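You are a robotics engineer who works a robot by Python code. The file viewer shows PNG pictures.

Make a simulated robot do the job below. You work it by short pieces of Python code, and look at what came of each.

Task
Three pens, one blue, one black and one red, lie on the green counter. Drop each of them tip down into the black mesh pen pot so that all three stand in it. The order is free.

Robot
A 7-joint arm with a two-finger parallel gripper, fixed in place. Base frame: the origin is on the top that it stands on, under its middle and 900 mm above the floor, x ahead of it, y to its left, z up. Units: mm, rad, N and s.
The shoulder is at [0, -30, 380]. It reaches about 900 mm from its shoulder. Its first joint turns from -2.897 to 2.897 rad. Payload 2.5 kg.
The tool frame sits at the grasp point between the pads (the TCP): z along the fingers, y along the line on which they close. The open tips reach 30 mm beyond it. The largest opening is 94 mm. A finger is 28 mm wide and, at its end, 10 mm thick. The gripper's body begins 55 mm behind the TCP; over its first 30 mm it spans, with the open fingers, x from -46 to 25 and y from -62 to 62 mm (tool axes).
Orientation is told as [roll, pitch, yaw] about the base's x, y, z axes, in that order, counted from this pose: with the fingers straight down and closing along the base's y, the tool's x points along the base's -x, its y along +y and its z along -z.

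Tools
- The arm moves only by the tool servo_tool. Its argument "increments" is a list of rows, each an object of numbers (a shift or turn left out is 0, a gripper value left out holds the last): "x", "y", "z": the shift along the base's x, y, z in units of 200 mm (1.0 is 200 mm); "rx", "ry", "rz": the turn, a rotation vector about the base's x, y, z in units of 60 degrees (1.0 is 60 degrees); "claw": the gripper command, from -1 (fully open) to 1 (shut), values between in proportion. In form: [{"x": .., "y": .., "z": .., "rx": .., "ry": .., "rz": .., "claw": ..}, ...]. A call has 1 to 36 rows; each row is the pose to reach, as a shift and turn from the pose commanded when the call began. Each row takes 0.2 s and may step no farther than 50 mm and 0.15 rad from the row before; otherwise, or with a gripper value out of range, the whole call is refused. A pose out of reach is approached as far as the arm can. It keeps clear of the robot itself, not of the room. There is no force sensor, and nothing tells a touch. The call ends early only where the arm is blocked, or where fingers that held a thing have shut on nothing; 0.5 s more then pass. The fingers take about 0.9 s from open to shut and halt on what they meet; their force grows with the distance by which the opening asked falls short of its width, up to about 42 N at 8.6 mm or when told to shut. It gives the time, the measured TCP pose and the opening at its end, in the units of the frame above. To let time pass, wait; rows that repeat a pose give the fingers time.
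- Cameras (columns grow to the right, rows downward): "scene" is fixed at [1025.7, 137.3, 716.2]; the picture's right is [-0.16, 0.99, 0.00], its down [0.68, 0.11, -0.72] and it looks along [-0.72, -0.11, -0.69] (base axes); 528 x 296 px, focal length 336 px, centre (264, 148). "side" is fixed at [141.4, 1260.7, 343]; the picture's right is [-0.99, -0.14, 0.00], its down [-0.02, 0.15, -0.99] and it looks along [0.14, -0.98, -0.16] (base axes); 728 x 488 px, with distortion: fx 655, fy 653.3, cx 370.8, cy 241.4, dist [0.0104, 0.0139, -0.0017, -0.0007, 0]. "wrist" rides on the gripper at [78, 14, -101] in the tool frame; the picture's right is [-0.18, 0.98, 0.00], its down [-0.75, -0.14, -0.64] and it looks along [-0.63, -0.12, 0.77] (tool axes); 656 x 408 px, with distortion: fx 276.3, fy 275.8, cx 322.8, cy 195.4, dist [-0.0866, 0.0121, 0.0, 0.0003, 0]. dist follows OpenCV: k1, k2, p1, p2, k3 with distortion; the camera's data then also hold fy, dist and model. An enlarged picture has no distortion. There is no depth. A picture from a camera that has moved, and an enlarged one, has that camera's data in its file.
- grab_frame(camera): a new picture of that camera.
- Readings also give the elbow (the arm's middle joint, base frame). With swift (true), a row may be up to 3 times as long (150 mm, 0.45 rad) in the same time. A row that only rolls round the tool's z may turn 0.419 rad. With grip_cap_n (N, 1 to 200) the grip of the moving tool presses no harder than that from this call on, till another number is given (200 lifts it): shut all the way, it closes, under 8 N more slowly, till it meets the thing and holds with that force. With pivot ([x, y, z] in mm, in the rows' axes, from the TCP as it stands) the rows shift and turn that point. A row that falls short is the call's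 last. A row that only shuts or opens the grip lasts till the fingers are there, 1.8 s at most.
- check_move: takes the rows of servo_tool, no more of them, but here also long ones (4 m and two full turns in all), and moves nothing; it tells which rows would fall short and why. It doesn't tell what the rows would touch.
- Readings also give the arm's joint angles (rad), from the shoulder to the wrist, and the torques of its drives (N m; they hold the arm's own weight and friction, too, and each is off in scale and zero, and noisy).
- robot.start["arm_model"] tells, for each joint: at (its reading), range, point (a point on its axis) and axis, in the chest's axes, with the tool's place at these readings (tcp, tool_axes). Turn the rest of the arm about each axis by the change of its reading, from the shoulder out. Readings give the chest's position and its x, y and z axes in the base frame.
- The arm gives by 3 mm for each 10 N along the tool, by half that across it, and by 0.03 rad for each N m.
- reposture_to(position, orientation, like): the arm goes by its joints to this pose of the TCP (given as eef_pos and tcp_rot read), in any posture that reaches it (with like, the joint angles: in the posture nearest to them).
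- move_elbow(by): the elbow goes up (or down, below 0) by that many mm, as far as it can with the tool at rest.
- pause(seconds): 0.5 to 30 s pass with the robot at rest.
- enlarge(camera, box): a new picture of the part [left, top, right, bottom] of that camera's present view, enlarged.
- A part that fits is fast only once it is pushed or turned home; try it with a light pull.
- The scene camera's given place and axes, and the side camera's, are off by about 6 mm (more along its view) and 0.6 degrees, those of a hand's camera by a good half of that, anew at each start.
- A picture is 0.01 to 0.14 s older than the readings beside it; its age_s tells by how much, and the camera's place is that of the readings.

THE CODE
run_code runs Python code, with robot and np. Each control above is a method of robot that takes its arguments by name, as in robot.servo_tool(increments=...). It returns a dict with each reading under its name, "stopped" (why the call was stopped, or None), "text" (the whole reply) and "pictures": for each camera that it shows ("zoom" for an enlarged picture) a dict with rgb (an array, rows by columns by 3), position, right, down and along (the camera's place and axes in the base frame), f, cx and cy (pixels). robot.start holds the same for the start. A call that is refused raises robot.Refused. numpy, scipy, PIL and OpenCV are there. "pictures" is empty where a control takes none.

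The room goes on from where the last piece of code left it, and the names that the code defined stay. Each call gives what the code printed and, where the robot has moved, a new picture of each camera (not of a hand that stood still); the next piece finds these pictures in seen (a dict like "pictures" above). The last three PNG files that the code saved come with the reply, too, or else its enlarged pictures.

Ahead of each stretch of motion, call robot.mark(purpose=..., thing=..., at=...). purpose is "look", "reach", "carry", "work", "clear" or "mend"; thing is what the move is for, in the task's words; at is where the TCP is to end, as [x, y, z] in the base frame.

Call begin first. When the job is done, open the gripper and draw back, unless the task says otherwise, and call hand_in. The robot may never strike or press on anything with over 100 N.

Request:
begin()

```text
The code runs in /workdir/runs/start0.
time: 0.0
eef_pos: [473.2, 256.3, 301.3]
tcp_rot: [0.0, 0.001, 0.001]
grip_width: 94.1
joint angles: [-0.529, 0.67, 0.021, 1.45, -0.016, 1.021, 0.553]
joint torques: [1.83, -28.7, -1.1, -5.97, 0.2, -0.11, 0.07]
elbow: [222.4, 99.3, 644.5]
chest position: [0.3, 0.1, 380.0]
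chest axes: [[1.0, 0.0004, 0.0], [-0.0004, 1.0, 0.0], [0.0, 0.0, 1.0]]
at 0 s; pictures: scene, wrist, side
```

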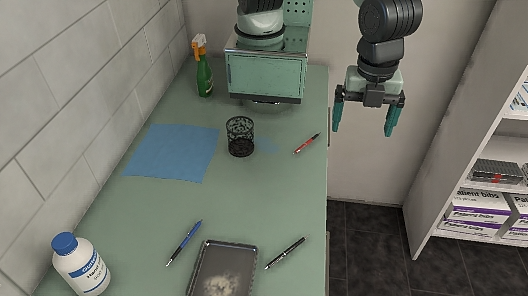

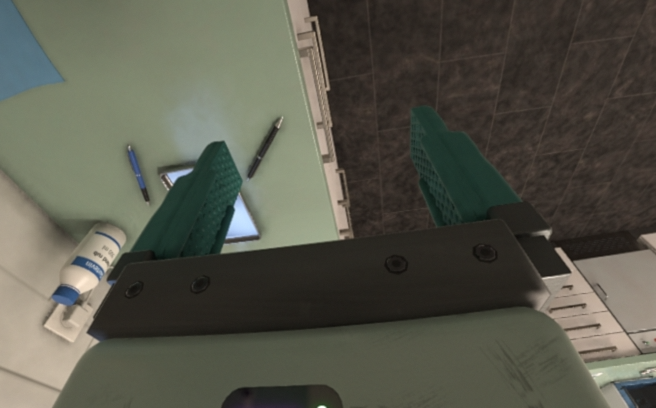

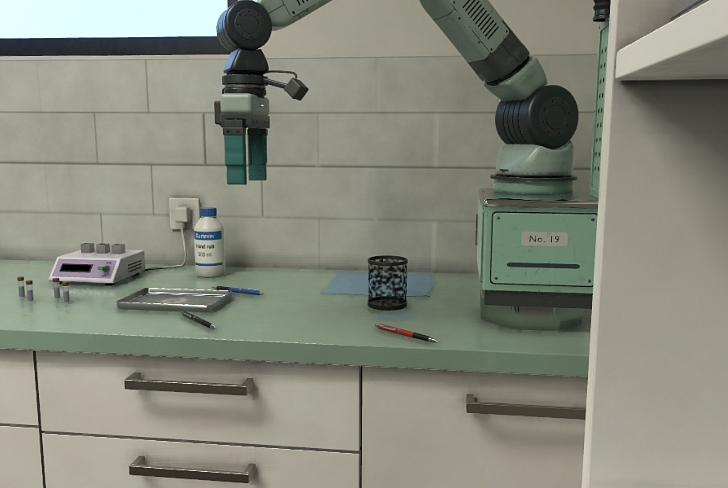

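```python
import pprint
from PIL import Image
s=robot.start
for k,v in s.items():
    if k!='pictures': print(k, v)
for c,p in s['pictures'].items():
    print(c,{k:v for k,v in p.items() if k!='rgb'})
Z={}
Z['s_red']=robot.enlarge(camera='scene',box=[280,120,340,165])['pictures']['zoom']
Z['s_blue']=robot.enlarge(camera='scene',box=[145,210,225,275])['pictures']['zoom']
Z['s_black']=robot.enlarge(camera='scene',box=[250,225,320,280])['pictures']['zoom']
for c,p in Z.items():
    print(c,p['rgb'].shape,{k:v for k,v in p.items() if k!='rgb'})
```

```text
stopped None
text time: 0.0
eef_pos: [473.2, 256.3, 301.3]
tcp_rot: [0.0, 0.001, 0.001]
grip_width: 94.1
joint angles: [-0.529, 0.67, 0.021, 1.45, -0.016, 1.021, 0.553]
joint torques: [1.83, -28.7, -1.1, -5.97, 0.2, -0.11, 0.07]
elbow: [222.4, 99.3, 644.5]
chest position: [0.3, 0.1, 380.0]
chest axes: [[1.0, 0.0004, 0.0], [-0.0004, 1.0, 0.0], [0.0, 0.0, 1.0]]
time 0.0
eef_pos [473.2, 256.3, 301.3]
tcp_rot [0.0, 0.001, 0.001]
grip_width 94.1
joint angles [-0.529, 0.67, 0.021, 1.45, -0.016, 1.021, 0.553]
joint torques [1.83, -28.7, -1.1, -5.97, 0.2, -0.11, 0.07]
elbow [222.4, 99.3, 644.5]
chest position [0.3, 0.1, 380.0]
chest axes [[1.0, 0.0004, 0.0], [-0.0004, 1.0, 0.0], [0.0, 0.0, 1.0]]
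arm_model {'at': [-0.52953, 0.66968, 0.02147, 1.45054, -0.01553, 1.02137, 0.55397], 'range': [[-2.86234, 2.86234], [-1.46608, 2.05949], [-2.56563, 2.56563], [0.03491, 2.56563], [-2.86234, 2.86234], [-2.00713, 2.00713], [-3.00197, 3.00197]], 'point': [[0.0, -30.0, -110.0], [0.0, -30.0, 0.0], [58.8, 4.4, 86.0], [220.7, 100.1, 263.6], [312.8, 156.4, 241.2], [472.7, 255.5, 126.1], [472.7, 255.5, 56.1]], 'axis': [[0.0, 0.0, -1.0], [-0.5051, 0.8631, 0.0], [0.5358, 0.3135, 0.784], [-0.5195, 0.8544, 0.0133], [0.7251, 0.449, -0.5221], [-0.5264, 0.8502, 0.0001], [0.0, 0.0001, -1.0]], 'slides': [False, False, False, False, False, False, False], 'tcp': [472.7, 255.5, -78.9], 'tool_axes': [[-1.0, -0.0004, 0.0], [-0.0004, 1.0, 0.0001], [0.0, 0.0001, -1.0]]}
scene {'position': array([1025.7,  137.3,  716.2]), 'right': array([-0.1558,  0.9878,  0.    ]), 'down': array([ 0.6806,  0.1073, -0.7247]), 'along': array([-0.7159, -0.1129, -0.689 ]), 'f': 336.1, 'cx': 264.0, 'cy': 148.0, 'age_s': 0.085}
wrist {'position': array([395.6, 270.1, 401.5]), 'right': array([ 1.833e-01,  9.831e-01, -4.000e-04]), 'down': array([ 0.753 , -0.1402,  0.6429]), 'along': array([ 0.6319, -0.1182, -0.766 ]), 'f': 276.3, 'cx': 322.8, 'cy': 195.4, 'fy': 275.8, 'dist': array([-0.0866,  0.0121,  0.    ,  0.0003,  0.    ]), 'model': 'radial', 'age_s': 0.099}
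side {'position': array([ 141.4, 1260.7,  343. ]), 'right': array([-0.9906, -0.1366,  0.    ]), 'down': array([-0.0213,  0.1544, -0.9878]), 'along': array([ 0.135 , -0.9785, -0.1558]), 'f': 655.0, 'cx': 370.8, 'cy': 241.4, 'fy': 653.3, 'dist': array([ 0.0104,  0.0139, -0.0017, -0.0007,  0.    ]), 'model': 'radial', 'age_s': 0.084}
s_red (296, 528, 3) {'position': array([1025.7,  137.3,  716.2]), 'right': array([-0.1558,  0.9878,  0.    ]), 'down': array([ 0.6806,  0.1073, -0.7247]), 'along': array([-0.7159, -0.1129, -0.689 ]), 'f': 2210.8, 'cx': -38.6, 'cy': 184.2, 'age_s': 0.085}
s_blue (296, 528, 3) {'position': array([1025.7,  137.3,  716.2]), 'right': array([-0.1558,  0.9878,  0.    ]), 'down': array([ 0.6806,  0.1073, -0.7247]), 'along': array([-0.7159, -0.1129, -0.689 ]), 'f': 1530.6, 'cx': 623.8, 'cy': -282.3, 'age_s': 0.085}
s_black (296, 528, 3) {'position': array([1025.7,  137.3,  716.2]), 'right': array([-0.1558,  0.9878,  0.    ]), 'down': array([ 0.6806,  0.1073, -0.7247]), 'along': array([-0.7159, -0.1129, -0.689 ]), 'f': 1808.9, 'cx': 151.0, 'cy': -414.4, 'age_s': 0.085}
at 0 s; pictures: 002_zoom.png, 003_zoom.png, 004_zoom.png
```

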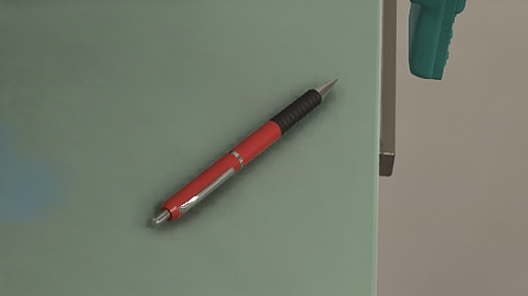

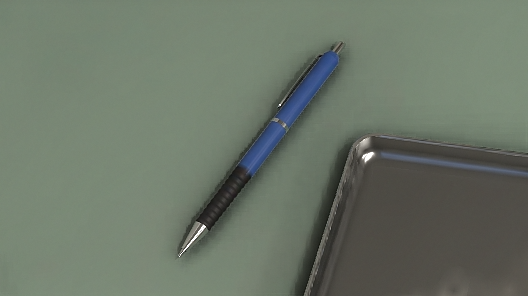

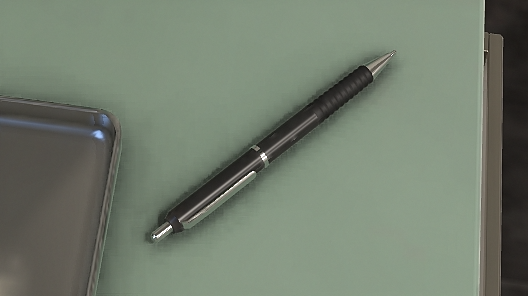

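```python
Z['d_red']=robot.enlarge(camera='side',box=[340,245,460,350])['pictures']['zoom']
Z['d_bb']=robot.enlarge(camera='side',box=[160,270,280,345])['pictures']['zoom']
Z['s_pot']=robot.enlarge(camera='scene',box=[210,110,270,162])['pictures']['zoom']
for c,p in Z.items():
    print(c,p['rgb'].shape,p['f'],p['cx'],p['cy'])
```

```text
s_red (296, 528, 3) 2210.8 -38.6 184.2
s_blue (296, 528, 3) 1530.6 623.8 -282.3
s_black (296, 528, 3) 1808.9 151.0 -414.4
d_red (485, 728, 3) 3016.8 229.4 -16.6
d_bb (485, 728, 3) 3985.4 1280.2 -160.9
s_pot (296, 528, 3) 1913.2 400.6 216.3
at 0 s; pictures: 005_zoom.png, 006_zoom.png, 007_zoom.png
```

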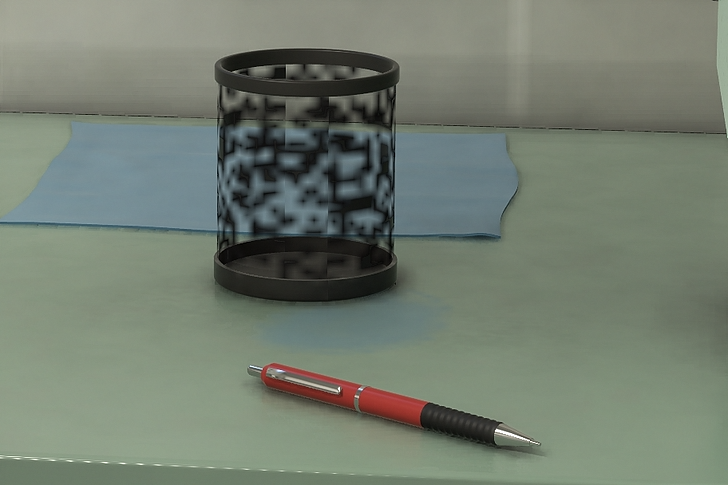

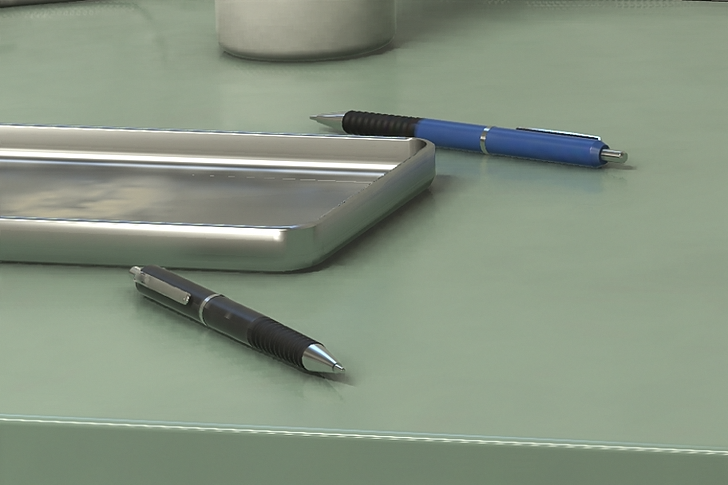

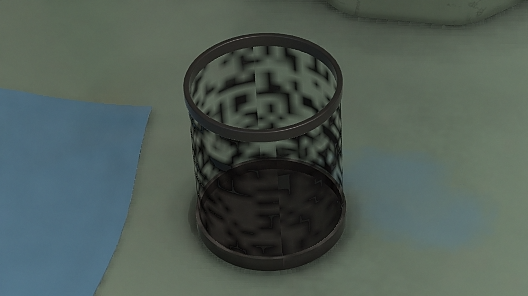

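```python
import cv2
np.set_printoptions(precision=3,suppress=True)
def ray(p,u,v):
    f=p['f'];fy=p.get('fy',f)
    if p.get('dist') is not None:
        K=np.array([[f,0,p['cx']],[0,fy,p['cy']],[0,0,1.]])
        x,y=cv2.undistortPoints(np.array([[[u,v]]],float),K,np.array(p['dist'],float))[0,0]
    else: x=(u-p['cx'])/f;y=(v-p['cy'])/fy
    d=np.array(p['along'])+x*np.array(p['right'])+y*np.array(p['down'])
    return np.array(p['position'],float),d/np.linalg.norm(d)
def onz(p,u,v,z):
    o,d=ray(p,u,v);return o+d*(z-o[2])/d[2]
def tri(*obs):
    A=np.zeros((3,3));b=np.zeros(3);R=[]
    for p,u,v in obs:
        o,d=ray(p,u,v);M=np.eye(3)-np.outer(d,d);A+=M;b+=M@o;R.append((o,M))
    X=np.linalg.solve(A,b)
    return X,[round(float(np.linalg.norm(M@(X-o))),1) for o,M in R]
def proj(p,X):
    d=np.array(X,float)-p['position'];z=d@p['along'];x=d@p['right']/z;y=d@p['down']/z
    if p.get('dist') is not None:
        k1,k2,p1,p2,k3=p['dist'];r=x*x+y*y;g=1+k1*r+k2*r*r+k3*r**3
        x,y=x*g+2*p1*x*y+p2*(r+2*x*x),y*g+p1*(r+2*y*y)+2*p2*x*y
    return np.array([p['cx']+p['f']*x,p['cy']+p.get('fy',p['f'])*y])
O={'red_tip':(('s_red',337,79),('d_red',541,445)),'red_end':(('s_red',152,223),('d_red',248,370)),
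'blue_tip':(('s_blue',179,258),('d_bb',310,118)),'blue_end':(('s_blue',341,43),('d_bb',627,158)),
'black_tip':(('s_black',396,51),('d_bb',344,370)),'black_end':(('s_black',151,239),('d_bb',132,271)),
'pot_top':(('s_pot',263,82),('d_red',307,66)),'pot_bot':(('s_pot',271,219),('d_red',305,276))}
for k,(a,b) in O.items():
    print(k,tri((Z[a[0]],*a[1:]),(Z[b[0]],*b[1:])),onz(Z[a[0]],*a[1:],6),onz(Z[b[0]],*b[1:],6))
Z['w_black']=robot.enlarge(camera='wrist',box=[210,105,330,185])['pictures']['zoom']
Z['w_blue']=robot.enlarge(camera='wrist',box=[85,135,205,215])['pictures']['zoom']
Z['d_hand']=robot.enlarge(camera='side',box=[130,0,400,190])['pictures']['zoom']
```

```text
red_tip (array([175.742, 191.103,   1.832]), [2.9, 2.9]) [185.03  191.353   6.   ] [173.705 196.829   6.   ]
red_end (array([293.977, 110.42 ,   3.01 ]), [1.9, 1.9]) [299.642 111.132   6.   ] [291.963 115.562   6.   ]
blue_tip (array([ 701.728, -135.11 ,    6.568]), [0.7, 0.7]) [ 702.198 -134.87     6.   ] [ 702.74  -139.342    6.   ]
blue_end (array([566.705, -93.371,   5.16 ]), [1.3, 1.3]) [568.702 -92.355   6.   ] [565.667 -93.605   6.   ]
black_tip (array([569.275, 176.387,   6.063]), [0.6, 0.6]) [569.87  176.641   6.   ] [569.251 175.02    6.   ]
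black_end (array([675.399,  82.116,   7.264]), [0.2, 0.2]) [674.58   81.918   6.   ] [677.43   78.067   6.   ]
pot_top (array([289.292, -50.26 ,  95.463]), [2.9, 2.9]) [188.244 -75.802   6.   ] [ 342.178 -541.44     6.   ]
pot_bot (array([289.986, -50.635,  -0.542]), [2.9, 2.9]) [300.717 -47.616   6.   ] [286.202 -34.421   6.   ]
at 0 s; pictures: 008_zoom.png, 009_zoom.png, 010_zoom.png
```

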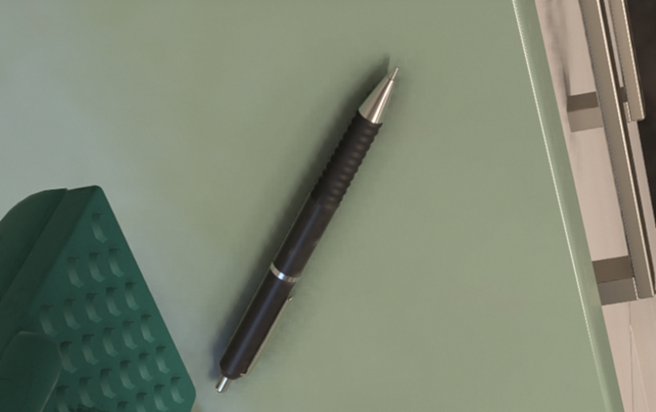

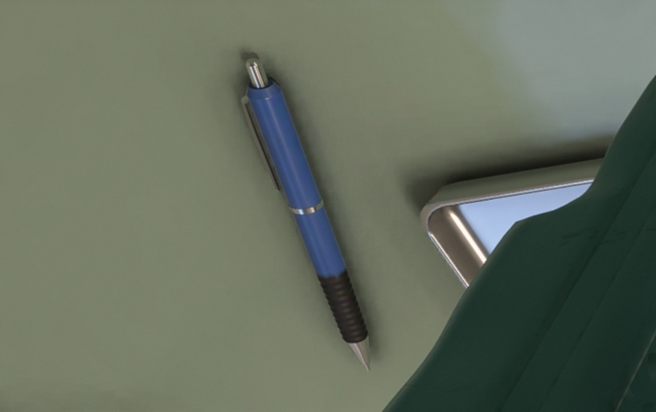

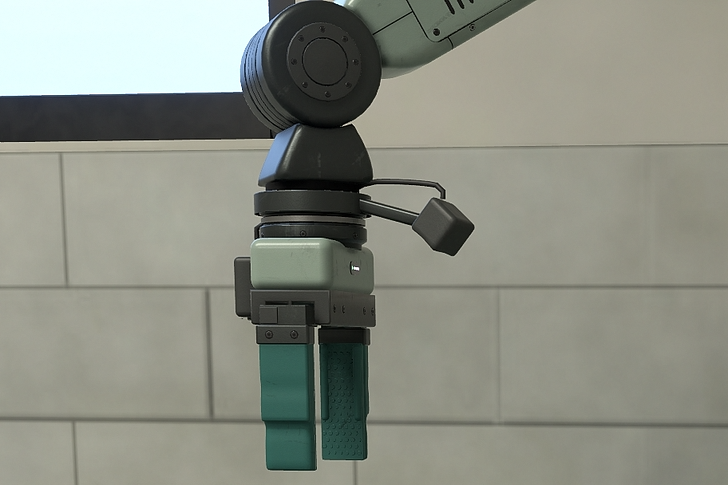

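```python
from scipy.spatial.transform import Rotation as Rot, Slerp
from PIL import ImageDraw
R0=np.diag([-1.,1,-1])
def Rof(rpy): return Rot.from_euler('xyz',rpy).as_matrix()@R0
def rpyof(R): return Rot.from_matrix(R@R0).as_euler('xyz')
def show(p,name,pts=(),sc=2,lines=()):
    im=Image.fromarray(p['rgb']).resize((p['rgb'].shape[1]*sc,p['rgb'].shape[0]*sc),Image.LANCZOS);d=ImageDraw.Draw(im)
    for X in pts:
        u,v=(proj(p,X))*sc;d.ellipse([u-2,v-2,u+2,v+2],fill=(255,255,0))
    for L in lines:
        d.line([tuple(proj(p,X)*sc) for X in L],fill=(255,0,255),width=1)
    im.save(name)
def tips(r):
    R=Rof(r['tcp_rot']);P=np.array(r['eef_pos']);w=r['grip_width']/2
    return [P+R@np.array([x,sg*y,30]) for sg in(1,-1) for y in(w,w+10) for x in(-14,14)]
Z['d_f']=robot.enlarge(camera='side',box=[190,120,310,200])['pictures']['zoom']
Z['s_f']=robot.enlarge(camera='scene',box=[315,85,415,145])['pictures']['zoom']
show(Z['d_f'],'a.png',tips(s));show(Z['s_f'],'b.png',tips(s));show(s['pictures']['wrist'],'c.png',tips(s))
for k,u,v in[('w_black',397,67),('w_black',220,390),('w_blue',369,371),('w_blue',253,60)]:
    print(k,onz(Z[k],u,v,6))
```

```text
w_black [557.287 177.954   6.   ]
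w_black [663.245  82.031   6.   ]
w_blue [ 689.507 -139.08     6.   ]
w_blue [553.287 -93.098   6.   ]
at 0 s; pictures: a.png, b.png, c.png
```

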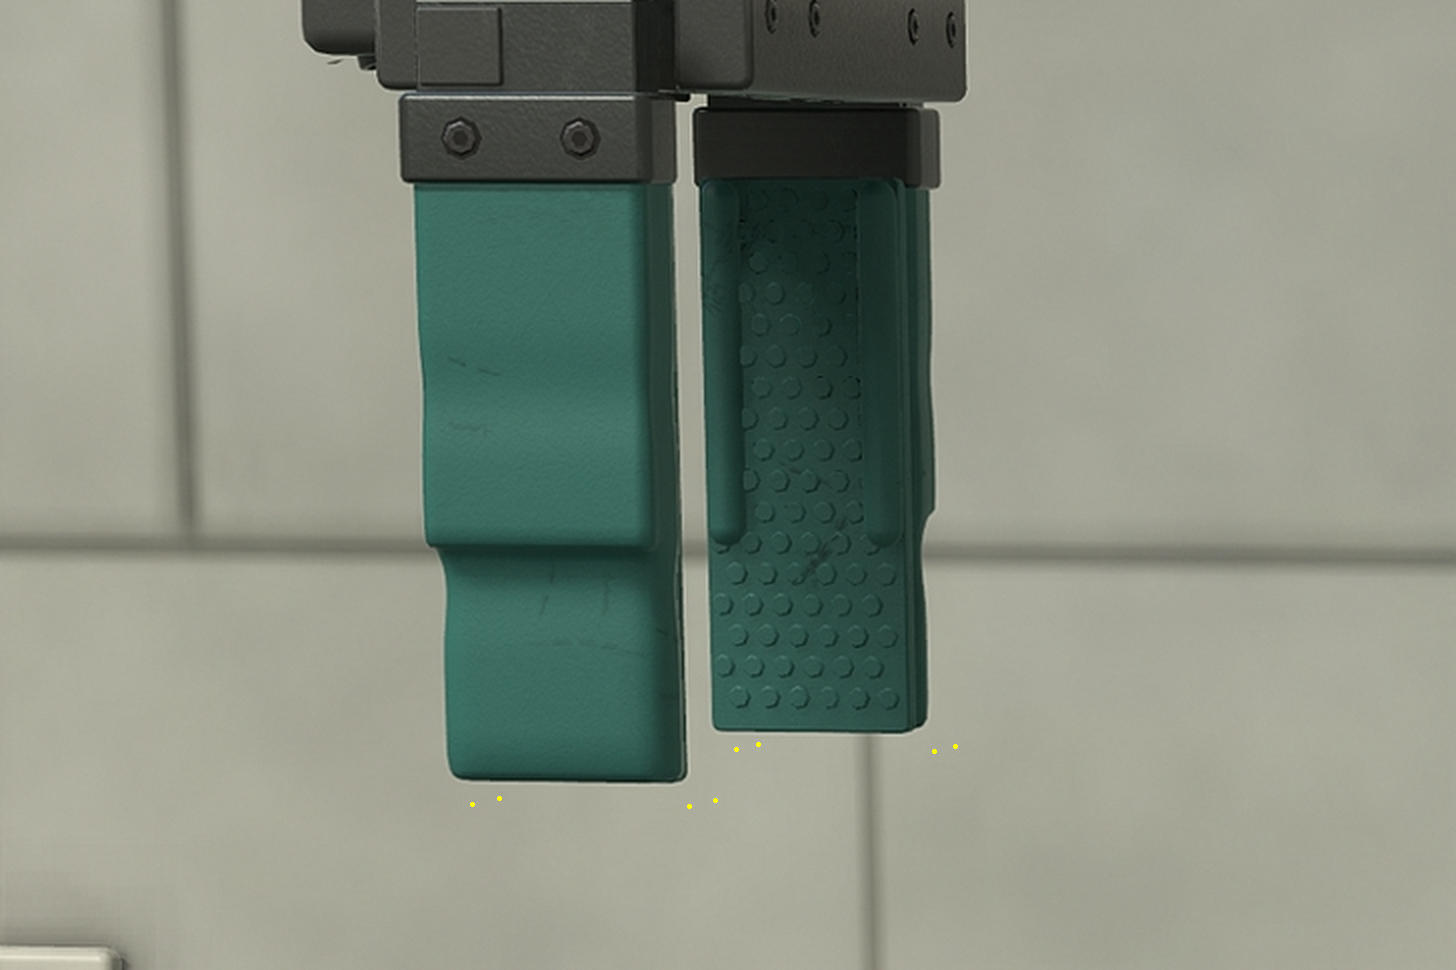

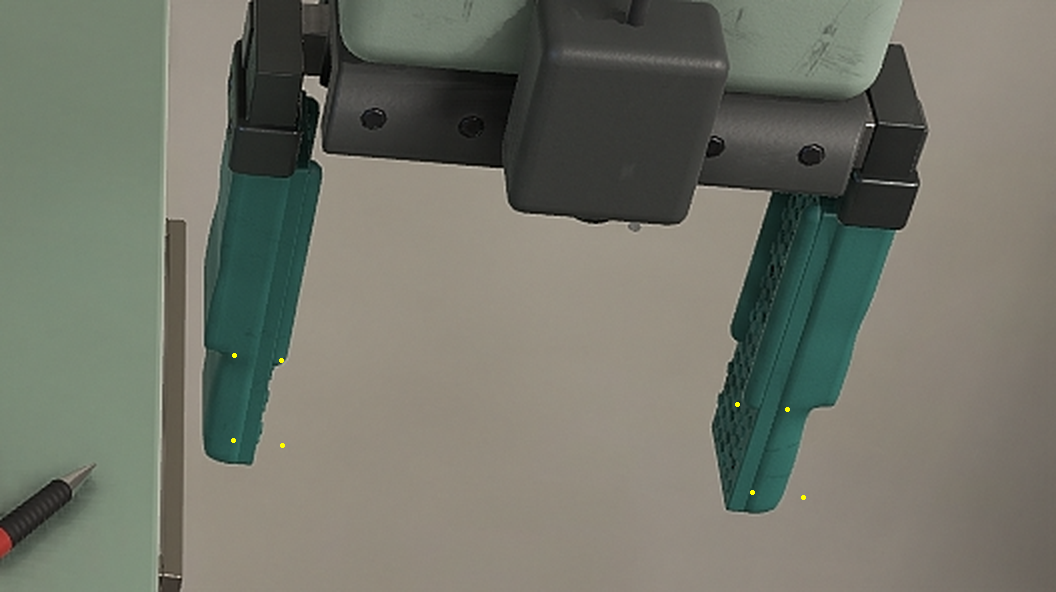

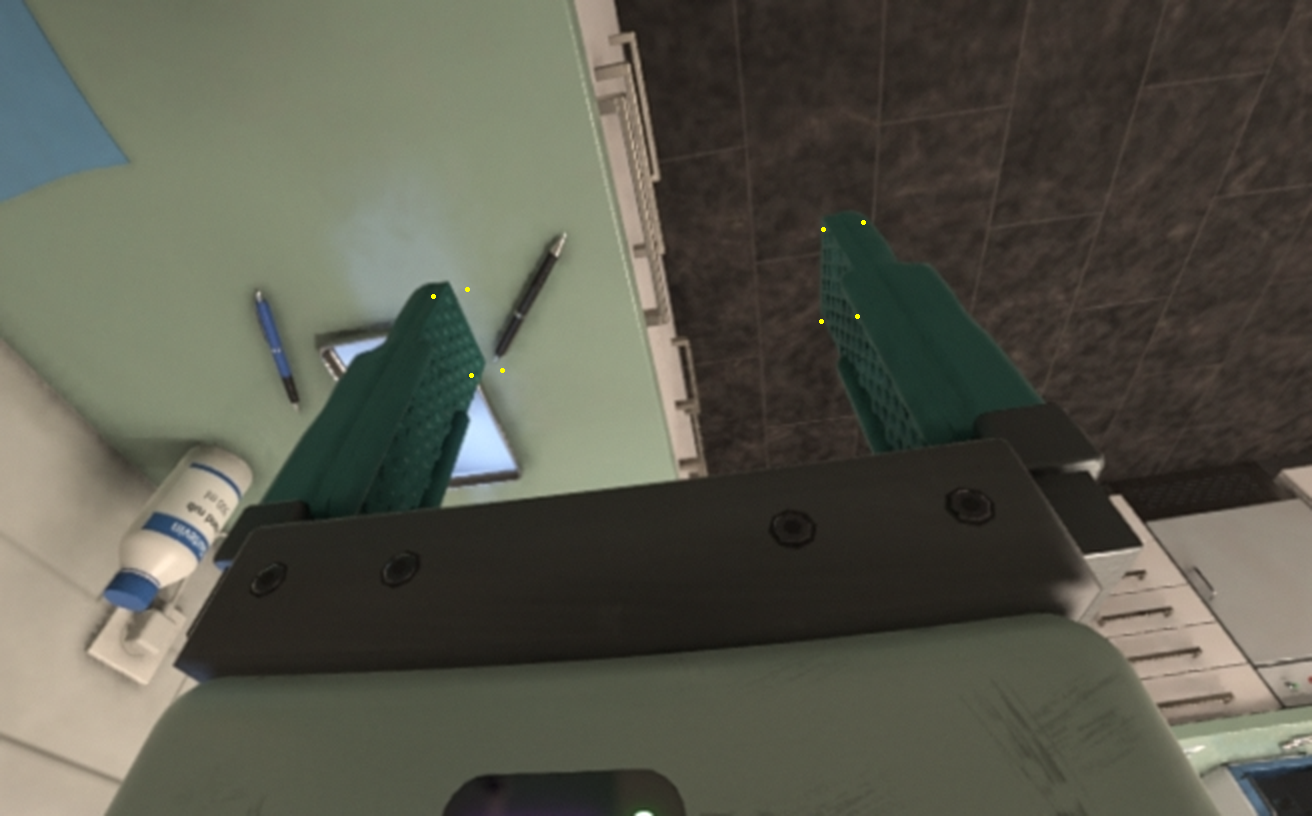

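```python
from scipy.optimize import least_squares
def camname(p):
    if np.linalg.norm(p['position']-s['pictures']['scene']['position'])<2: return 'scene'
    if np.linalg.norm(p['position']-s['pictures']['side']['position'])<2: return 'side'
    return 'wrist'
CAL={c:np.zeros(6) for c in('scene','side','wrist')}
def cor(p,cal=None):
    c=(cal or CAL)[camname(p)];M=np.array([p['right'],p['down'],p['along']]).T
    M2=M@Rot.from_rotvec(c[3:]).as_matrix();q=dict(p);q['position']=p['position']+M@c[:3]
    q['right'],q['down'],q['along']=M2.T;return q
OBS=[]
for k,ab in O.items():
    for a in ab: OBS.append((k,Z[a[0]],a[1],a[2],0.8))
for k,z,u,v in[('black_tip','w_black',397,67),('black_end','w_black',220,390),('blue_tip','w_blue',369,371),('blue_end','w_blue',253,60)]:
    OBS.append((k,Z[z],u,v,1.2))
W0=s['pictures']['wrist']
FO=[(s,Z['d_f'],-14,1,10,449/2,779/2),(s,Z['d_f'],14,1,0,688/2,776/2),(s,Z['d_f'],-14,-1,0,713/2,730/2),(s,Z['d_f'],14,-1,0,911/2,733/2),
(s,Z['s_f'],-14,-1,0,253/2,465/2),(s,Z['s_f'],-14,1,0,727/2,512/2),(s,Z['s_f'],14,1,0,712/2,427/2),
(s,W0,14,-1,0,224,140.5),(s,W0,-14,-1,0,243,182),(s,W0,14,1,0,411.5,108.5),(s,W0,-14,1,0,410.5,155.5)]
PT={k:tri((Z[a[0]],*a[1:]),(Z[b[0]],*b[1:]))[0] for k,(a,b) in O.items()}
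def bundle():
    global CAL,PT
    names=list(PT)
    def un(x): return {c:x[6*i:6*i+6] for i,c in enumerate(('scene','side','wrist'))},x[18],x[19],{k:x[20+3*i:23+3*i] for i,k in enumerate(names)}
    def e(p,X,u,v): return (proj(p,X)-[u,v])*((X-p['position'])@p['along'])/p['f']
    def res(x):
        cal,g,zp,P=un(x);r=[]
        for c,k in(('scene',1),('side',1),('wrist',.6)): r+=list(cal[c]/(k*np.array([4,4,7,.007,.007,.007])))
        for k,p,u,v,sg in OBS: r+=list(e(cor(p,cal),P[k],u,v)/sg)
        for rd,p,xx,sg,t,u,v in FO:
            X=np.array(rd['eef_pos'])+Rof(rd['tcp_rot'])@[xx,sg*(rd['grip_width']/2+g+t),30];r+=list(e(cor(p,cal),X,u,v)/0.7)
        for k in names:
            if k[-3:] in('tip','end'): r.append((P[k][2]-zp)/0.6)
        r.append((zp-6)/3);r+=list((P['pot_top']-P['pot_bot'])[:2]/1)
        return np.array(r)
    x0=np.r_[CAL['scene'],CAL['side'],CAL['wrist'],2,6,np.concatenate([PT[k] for k in names])]
    o=least_squares(res,x0,x_scale='jac');CAL,g,zp,PT=un(o.x)
    print('cost',o.cost,len(o.fun),'gap',g,'zpen',zp,'max',abs(o.fun).max());print(CAL)
    for k in PT: print(k,PT[k])
bundle()
AM=s['arm_model']
def fk(q,all=False):
    R=np.eye(3);t=np.zeros(3);pts=[]
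    for i in range(7):
        a=np.array(AM['axis'][i]);a/=np.linalg.norm(a);p=np.array(AM['point'][i]);pts.append(R@p+t+[0,0,380])
        Ri=Rot.from_rotvec(a*(q[i]-AM['at'][i])).as_matrix();t=R@(p-Ri@p)+t;R=R@Ri
    P=R@AM['tcp']+t+[0,0,380];RR=R@np.array(AM['tool_axes']).T
    return (P,RR,pts) if all else (P,RR)
def circ(c,r,z): return [np.array([c[0]+r*np.cos(t),c[1]+r*np.sin(t),z]) for t in np.linspace(0,2*np.pi,49)]
c=PT['pot_top']
show(cor(Z['s_pot']),'a.png',lines=[circ(c,40,c[2]),circ(c,40,0)]);show(cor(Z['d_red']),'b.png',lines=[circ(c,40,c[2]),circ(c,40,0)])
for u,v in[(352,146),(304,294),(368,135)]: print('tray',onz(cor(Z['s_blue']),u,v,15))
for u,v in[(121,130),(95,294)]: print('tray',onz(cor(Z['s_black']),u,v,15))
```

```text
cost 6.3188474639840075 89 gap 0.8920281451445866 zpen 4.571486130337141 max 1.186756602067444
{'scene': array([ 1.067,  0.883, -3.628,  0.008,  0.005,  0.003]), 'side': array([-0.531,  2.73 ,  0.526,  0.   ,  0.004, -0.003]), 'wrist': array([ 2.18 ,  1.482,  4.606, -0.002,  0.003, -0.001])}
red_tip [169.832 198.102   4.533]
red_end [287.336 116.221   4.523]
blue_tip [ 694.854 -134.472    4.537]
blue_end [559.502 -90.758   4.329]
black_tip [562.54  180.61    4.688]
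black_end [668.739  84.804   4.761]
pot_top [282.54  -45.672  96.779]
pot_bot [282.747 -45.781   0.919]
tray [627.356 -63.92   15.   ]
tray [708.312 -64.412  15.   ]
tray [619.846 -57.481  15.   ]
tray [626.454  65.174  15.   ]
tray [699.926  66.674  15.   ]
at 0 s; pictures: a.png, b.png
```

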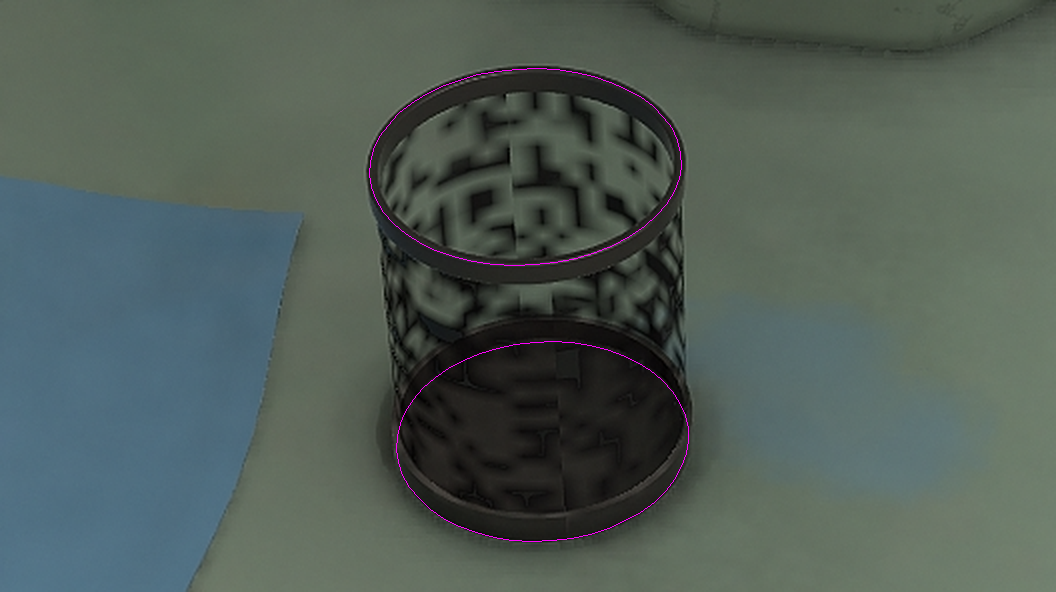

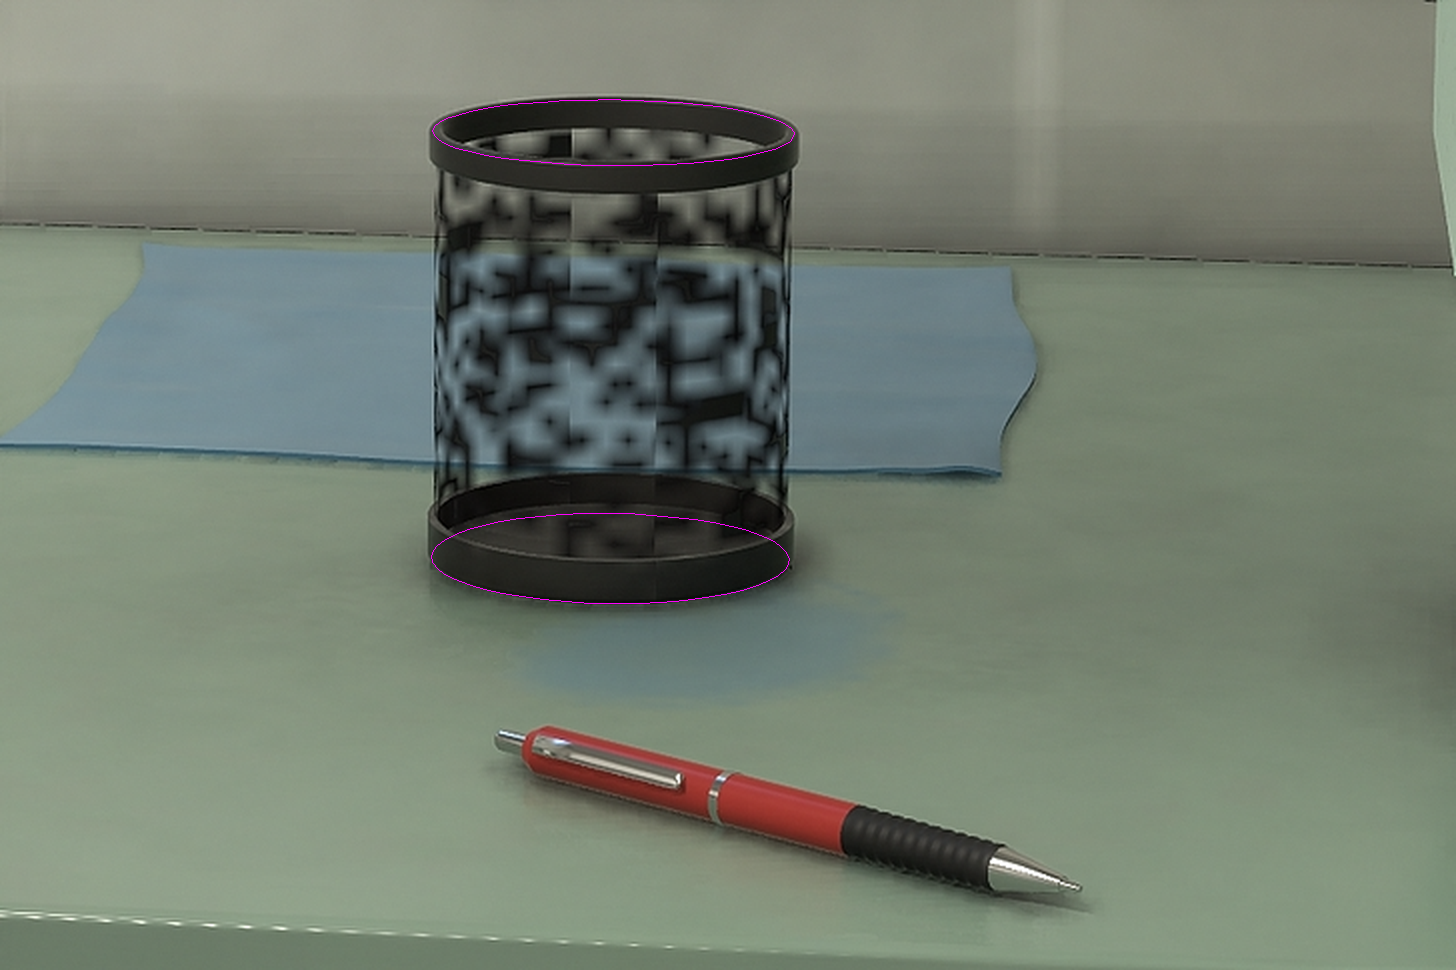

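```python
UP=np.array([0,0,1.])
POT=np.array([282.6,-45.7,0])
cmdP=np.array(s['eef_pos'],float);cmdR=Rof([0,0,0]);cmdW=94.
def claw(w): return float(np.clip(1-2*w/94,-1,1))
def row(P,R,w=None):
    d=(P-cmdP)/200;rv=Rot.from_matrix(R@cmdR.T).as_rotvec()/(np.pi/3)
    r=dict(zip(['x','y','z','rx','ry','rz'],map(float,np.r_[d,rv])))
    if w is not None: r['claw']=claw(w)
    return r
def pickpose(name,back=38,z=31.5):
    e=PT[name+'_end'].copy();t=PT[name+'_tip'].copy();e[2]=t[2]=0;d=(t-e)/np.linalg.norm(t-e)
    x=d if d[0]<0 else -d
    return e+back*d+z*UP,np.array([x,np.cross(-UP,x),-UP]).T
def droppose(G,az,pitch,sgn):
    h=np.array([np.cos(np.radians(az)),np.sin(np.radians(az)),0]);p=np.radians(pitch)
    z=h*np.cos(p)-UP*np.sin(p);n=-UP*np.cos(p)-h*np.sin(p);x=sgn*n
    return np.array(G,float)-25.5*z,np.array([x,np.cross(z,x),z]).T
def bez(C,t):
    C=[np.array(c,float) for c in C]
    while len(C)>1: C=[a*(1-t)+b*t for a,b in zip(C,C[1:])]
    return C[0]
def ss(t,a,b):
    u=np.clip((t-a)/(b-a),0,1);return u*u*(3-2*u)
def sample(fn,step=40,ang=0.125,ramp=(2,3)):
    T=np.linspace(0,1,401);S=[fn(t) for t in T]
    L=np.r_[0,np.cumsum([1e-9+((np.linalg.norm(a[0]-b[0])/step)**3+(Rot.from_matrix(a[1]@b[1].T).magnitude()/ang)**3)**(1/3) for a,b in zip(S,S[1:])])]
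    for n in range(1,60):
        v=np.array([min(1,(i+1)/(ramp[0]+1),(n-i)/(ramp[1]+1)) for i in range(n)])
        if v.sum()>=L[-1]: break
    return [fn(np.interp(u,L,T)) for u in np.cumsum(v)/v.sum()*L[-1]]
def slerp(A,B,u): return Rot.from_rotvec(u*Rot.from_matrix(B@A.T).as_rotvec()).as_matrix()@A
def curve(C,R1,w1=None,rot=(0,1),wr=(0,1),**k):
    A=cmdR.copy();C=[cmdP.copy()]+list(C);w0=cmdW
    return sample(lambda t:(bez(C,t),slerp(A,R1,ss(t,*rot)),None if w1 is None else w0+(w1-w0)*ss(t,*wr)),**k)
def run(path,**k):
    global cmdP,cmdR,cmdW,last
    last=robot.servo_tool(increments=[row(*p) for p in path],**k)
    cmdP,cmdR=path[-1][0].copy(),path[-1][1].copy()
    for p in path:
        if p[2] is not None: cmdW=p[2]
    print(last['text']);print('stopped',last['stopped'],'rows',len(path),'err',np.array(last['eef_pos'])-cmdP,Rot.from_matrix(Rof(last['tcp_rot'])@cmdR.T).as_rotvec())
    return last
def check(path): print(robot.check_move(increments=[row(*p) for p in path])['text'])
for n in('red','black','blue'):
    P,R=pickpose(n);print(n,P,rpyof(R))
seq=[]
for n,az,sg in(('red',-90,1),('black',-90,1)):
    P,R=pickpose(n);D,DR=droppose(POT+[0,-10,122],az,15,sg)
    seq+=[(P+70*UP,R),(P,R),(P+70*UP,R),(D+100*UP,DR),(D,DR),(D+[0,60,40],DR)]
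check(seq)
P,R=pickpose('blue');D,DR=droppose(POT+[-10,0,122],170,15,-1)
check([(P+70*UP,R),(P,R),(P+70*UP,R),(D+100*UP,DR),(D,DR)])
```

```text
red [256.159 137.946  31.5  ] [ 0.     0.    -0.609]
black [640.524 110.258  31.5  ] [ 0.     0.    -0.734]
blue [ 595.663 -102.436   31.5  ] [ 0.     0.    -0.312]
every row is in reach
every row is in reach
at 0 s; pictures: scene, wrist, side
```

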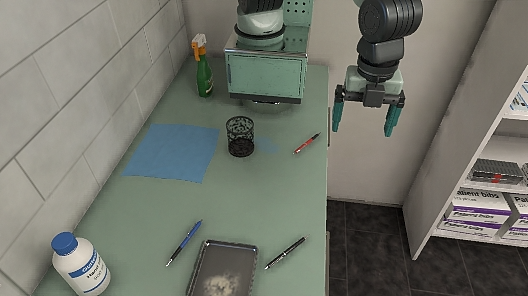

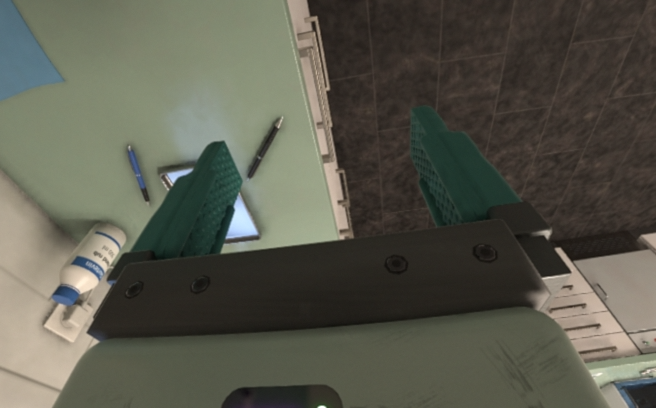

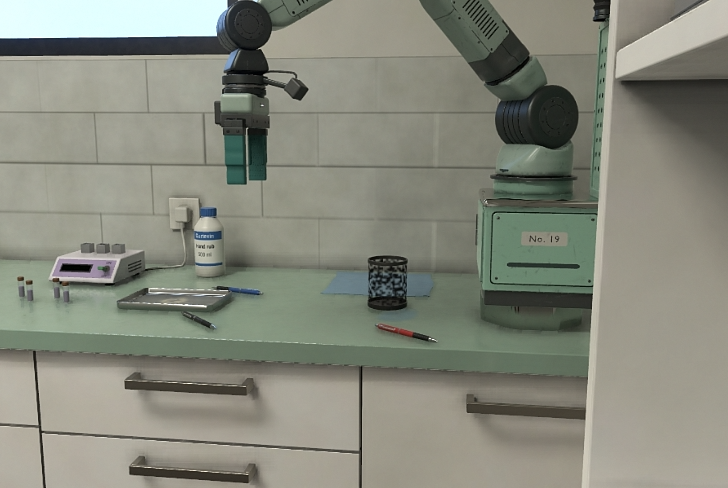

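```python
P,R=pickpose('red')
robot.mark(purpose='reach',thing='red pen',at=P.tolist())
r=run(curve([P+[0,0,170],P+[0,0,35]],R,40,rot=(0,.85),wr=(0,.7)))
w=robot.grab_frame(camera='wrist')['pictures']['wrist'];Z['w1']=w;r1=r
show(cor(w),'a.png',[PT['red_tip'],PT['red_end']]+tips(r))
Z['d1']=robot.enlarge(camera='side',box=[345,275,465,355])['pictures']['zoom']
show(cor(Z['d1']),'b.png',[PT['red_tip'],PT['red_end']]+tips(r))
```

```text
time: 3.1
eef_pos: [255.4, 135.1, 65.6]
tcp_rot: [0.001, 0.002, -0.607]
grip_width: 40.0
joint angles: [-0.55, 0.84, 0.028, 2.391, 0.215, -0.089, 0.963]
joint torques: [2.16, -22.33, -0.74, -0.74, 0.05, -0.13, -0.04]
elbow: [253.4, 126.1, 599.7]
joints allow a turn about the tool's z of: [3.316, -5.76]
chest position: [0.3, 0.1, 380.0]
chest axes: [[1.0, 0.0, 0.0], [0.0, 1.0, 0.0], [0.0, 0.0, 1.0]]
stopped None rows 13 err [-0.759 -2.846 -0.9  ] [0.002 0.001 0.002]
at 3 s; pictures: scene, wrist, side, a.png, b.png
```

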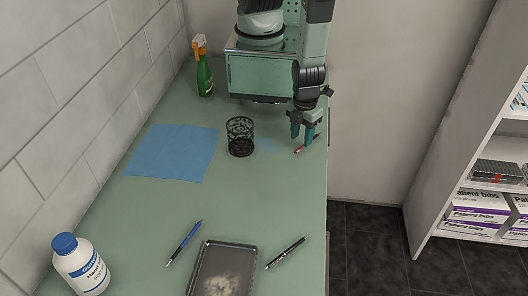

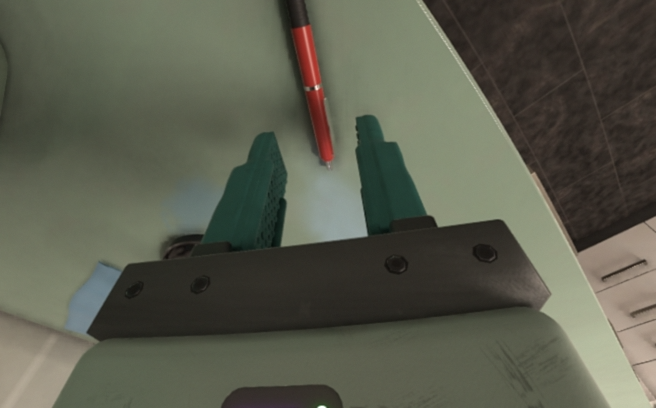

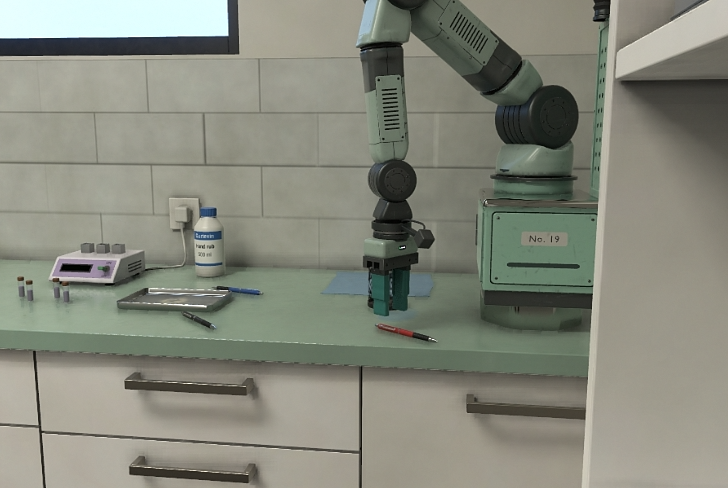

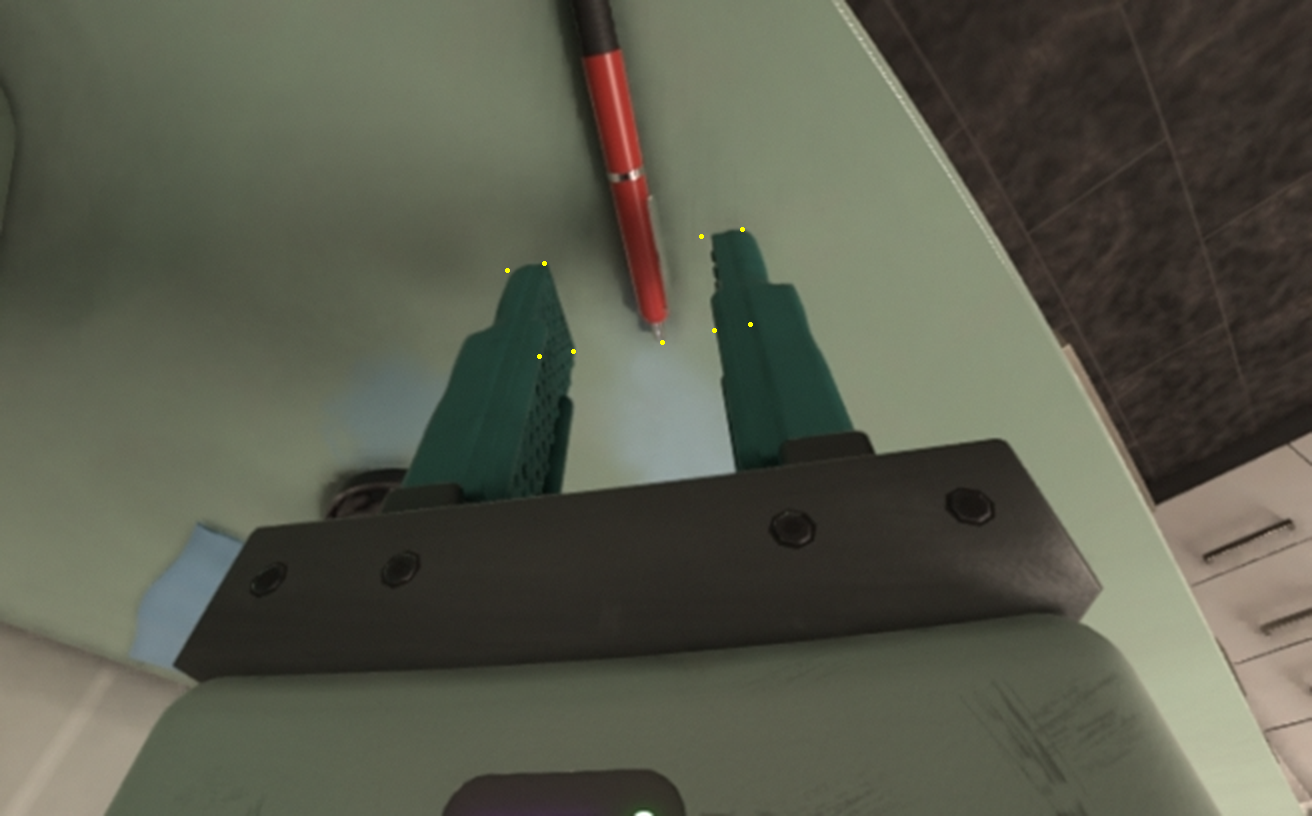

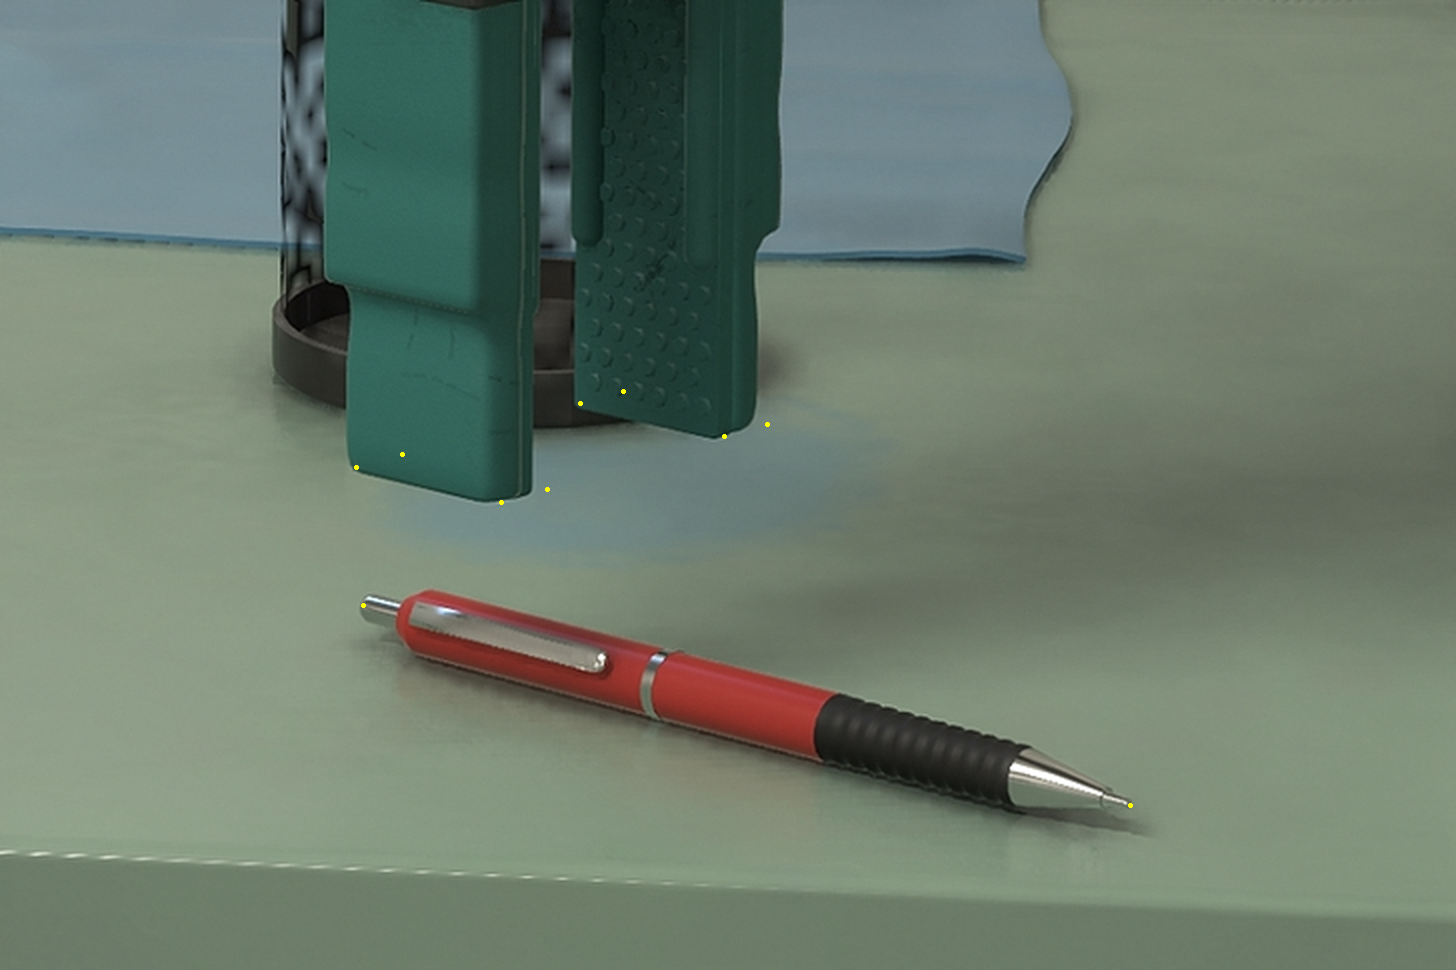

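```python
g=robot.grab_frame(camera='wrist');print(g['text'],g.keys());print(g['pictures']['wrist']['position'],w['position'])
Rm=Rof(r['tcp_rot']);Pm=np.array(r['eef_pos'])
print('cam in tool',Rm.T@(w['position']-Pm), Rof(s['tcp_rot']).T@(W0['position']-s['eef_pos']))
print('fk',fk(r['joint angles'])[0],fk(s['joint angles'])[0])
for u,v in[(660,339),(625,176),(602,56)]:
    print(Rm.T@(onz(cor(w),u/2,v/2,5.5)-Pm))
for u,v in[(548,263),(712,235)]:
    print('finger',Rm.T@(onz(cor(w),u/2,v/2,Pm[2]-30)-Pm))
def ik(P,R,q0):
    q0=np.array(q0,float)
    def f(q):
        p,rr=fk(q);return np.r_[(p-P),300*Rot.from_matrix(rr@R.T).as_rotvec(),3*(q-q0)*[2,2,2,2,1,1,1],6*q[2]]
    return least_squares(f,q0).x
def sim(path,q,sg=1,tl=104):
    for p in path:
        q=ik(p[0],p[1],q);print(p[0].round(0),q.round(2),'tip',(p[0]+p[1]@[sg*tl,0,25.5]).round(0),'cam',(p[0]+p[1]@[90,14,-105]).round(0),'wr',(p[0]-205*p[1][:,2]).round(0))
D,DR=droppose(POT+[0,-10,122],-90,15,1)
sv=cmdP.copy();cmdP=P.copy()
A=D-100*DR[:,0]
path=curve([P+[0,0,110],P+[70,-40,200],A+[0,20,30],A],DR,rot=(.12,.95))
sim(path,r['joint angles']);cmdP=sv
```

```text
taken dict_keys(['stopped', 'text', 'taken', 'pictures'])
[200.8 191.9 165.2] [200.8 191.9 165.2]
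cam in tool [ 77.445  15.609 -99.43 ] [  77.686   13.878 -100.122]
fk [255.465 136.438  65.107] [473.213 255.107 301.081]
[-34.792   2.004  60.033]
[22.268  1.606 60.146]
[53.365  2.131 60.209]
finger [ 14.08  -19.062  30.009]
finger [14.001 22.493 30.051]
[257. 138.  45.] [-0.55  0.91  0.03  2.36  0.2  -0.13  0.98] tip [171. 197.  19.] cam [191. 201. 150.] wr [257. 138. 250.]
[259. 136.  71.] [-0.55  0.82  0.02  2.39  0.2  -0.07  0.97] tip [174. 195.  45.] cam [193. 199. 176.] wr [259. 136. 276.]
[266. 129. 108.] [-0.6   0.7  -0.05  2.41  0.19  0.03  0.99] tip [182. 189.  80.] cam [200. 195. 211.] wr [264. 133. 313.]
[274. 118. 136.] [-0.74  0.62 -0.19  2.42  0.03  0.12  1.22] tip [194. 180. 101.] cam [207. 195. 231.] wr [264. 138. 340.]
[279. 108. 156.] [-0.83  0.58 -0.27  2.42 -0.27  0.21  1.6 ] tip [205. 171. 112.] cam [214. 197. 241.] wr [262. 146. 357.]
[283.  98. 171.] [-0.84  0.54 -0.25  2.41 -0.56  0.32  1.96] tip [215. 161. 118.] cam [220. 197. 245.] wr [260. 155. 367.]
[287.  87. 184.] [-0.81  0.52 -0.19  2.4  -0.73  0.45  2.2 ] tip [225. 149. 122.] cam [227. 196. 245.] wr [258. 163. 372.]
[289.  76. 195.] [-0.78  0.52 -0.13  2.38 -0.82  0.58  2.35] tip [235. 135. 124.] cam [234. 194. 242.] wr [257. 171. 374.]
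[291.  64. 204.] [-0.76  0.53 -0.09  2.37 -0.87  0.7   2.47] tip [244. 120. 126.] cam [241. 189. 238.] wr [257. 177. 372.]
[292.  52. 212.] [-0.74  0.55 -0.06  2.36 -0.9   0.81  2.57] tip [252. 103. 127.] cam [249. 183. 232.] wr [259. 182. 367.]
[293.  40. 219.] [-0.73  0.57 -0.05  2.34 -0.92  0.92  2.65] tip [260.  85. 128.] cam [257. 174. 225.] wr [261. 185. 360.]
[293.  27. 225.] [-0.72  0.6  -0.04  2.33 -0.93  1.01  2.74] tip [267.  65. 129.] cam [266. 163. 217.] wr [264. 186. 350.]
[292.  13. 230.] [-0.71  0.64 -0.03  2.32 -0.94  1.1   2.82] tip [273.  43. 129.] cam [274. 149. 208.] wr [268. 185. 339.]
[291.  -3. 234.] [-0.69  0.68 -0.03  2.31 -0.95  1.18  2.9 ] tip [278.  19. 130.] cam [283. 132. 199.] wr [273. 180. 325.]
[289. -20. 236.] [-0.66  0.73 -0.04  2.3  -0.95  1.24  2.98] tip [282.  -7. 130.] cam [291. 111. 189.] wr [278. 171. 309.]
[286. -35. 235.] [-0.63  0.77 -0.04  2.3  -0.97  1.29  3.05] tip [284. -29. 129.] cam [296.  92. 180.] wr [282. 161. 296.]
[283. -49. 231.] [-0.6   0.8  -0.04  2.31 -0.99  1.3   3.1 ] tip [283. -47. 124.] cam [297.  75. 172.] wr [283. 148. 285.]
[283. -57. 225.] [-0.57  0.82 -0.03  2.32 -1.02  1.29  3.13] tip [283. -55. 118.] cam [297.  68. 165.] wr [283. 141. 278.]
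at 3 s; pictures: none, as the robot has not moved
```

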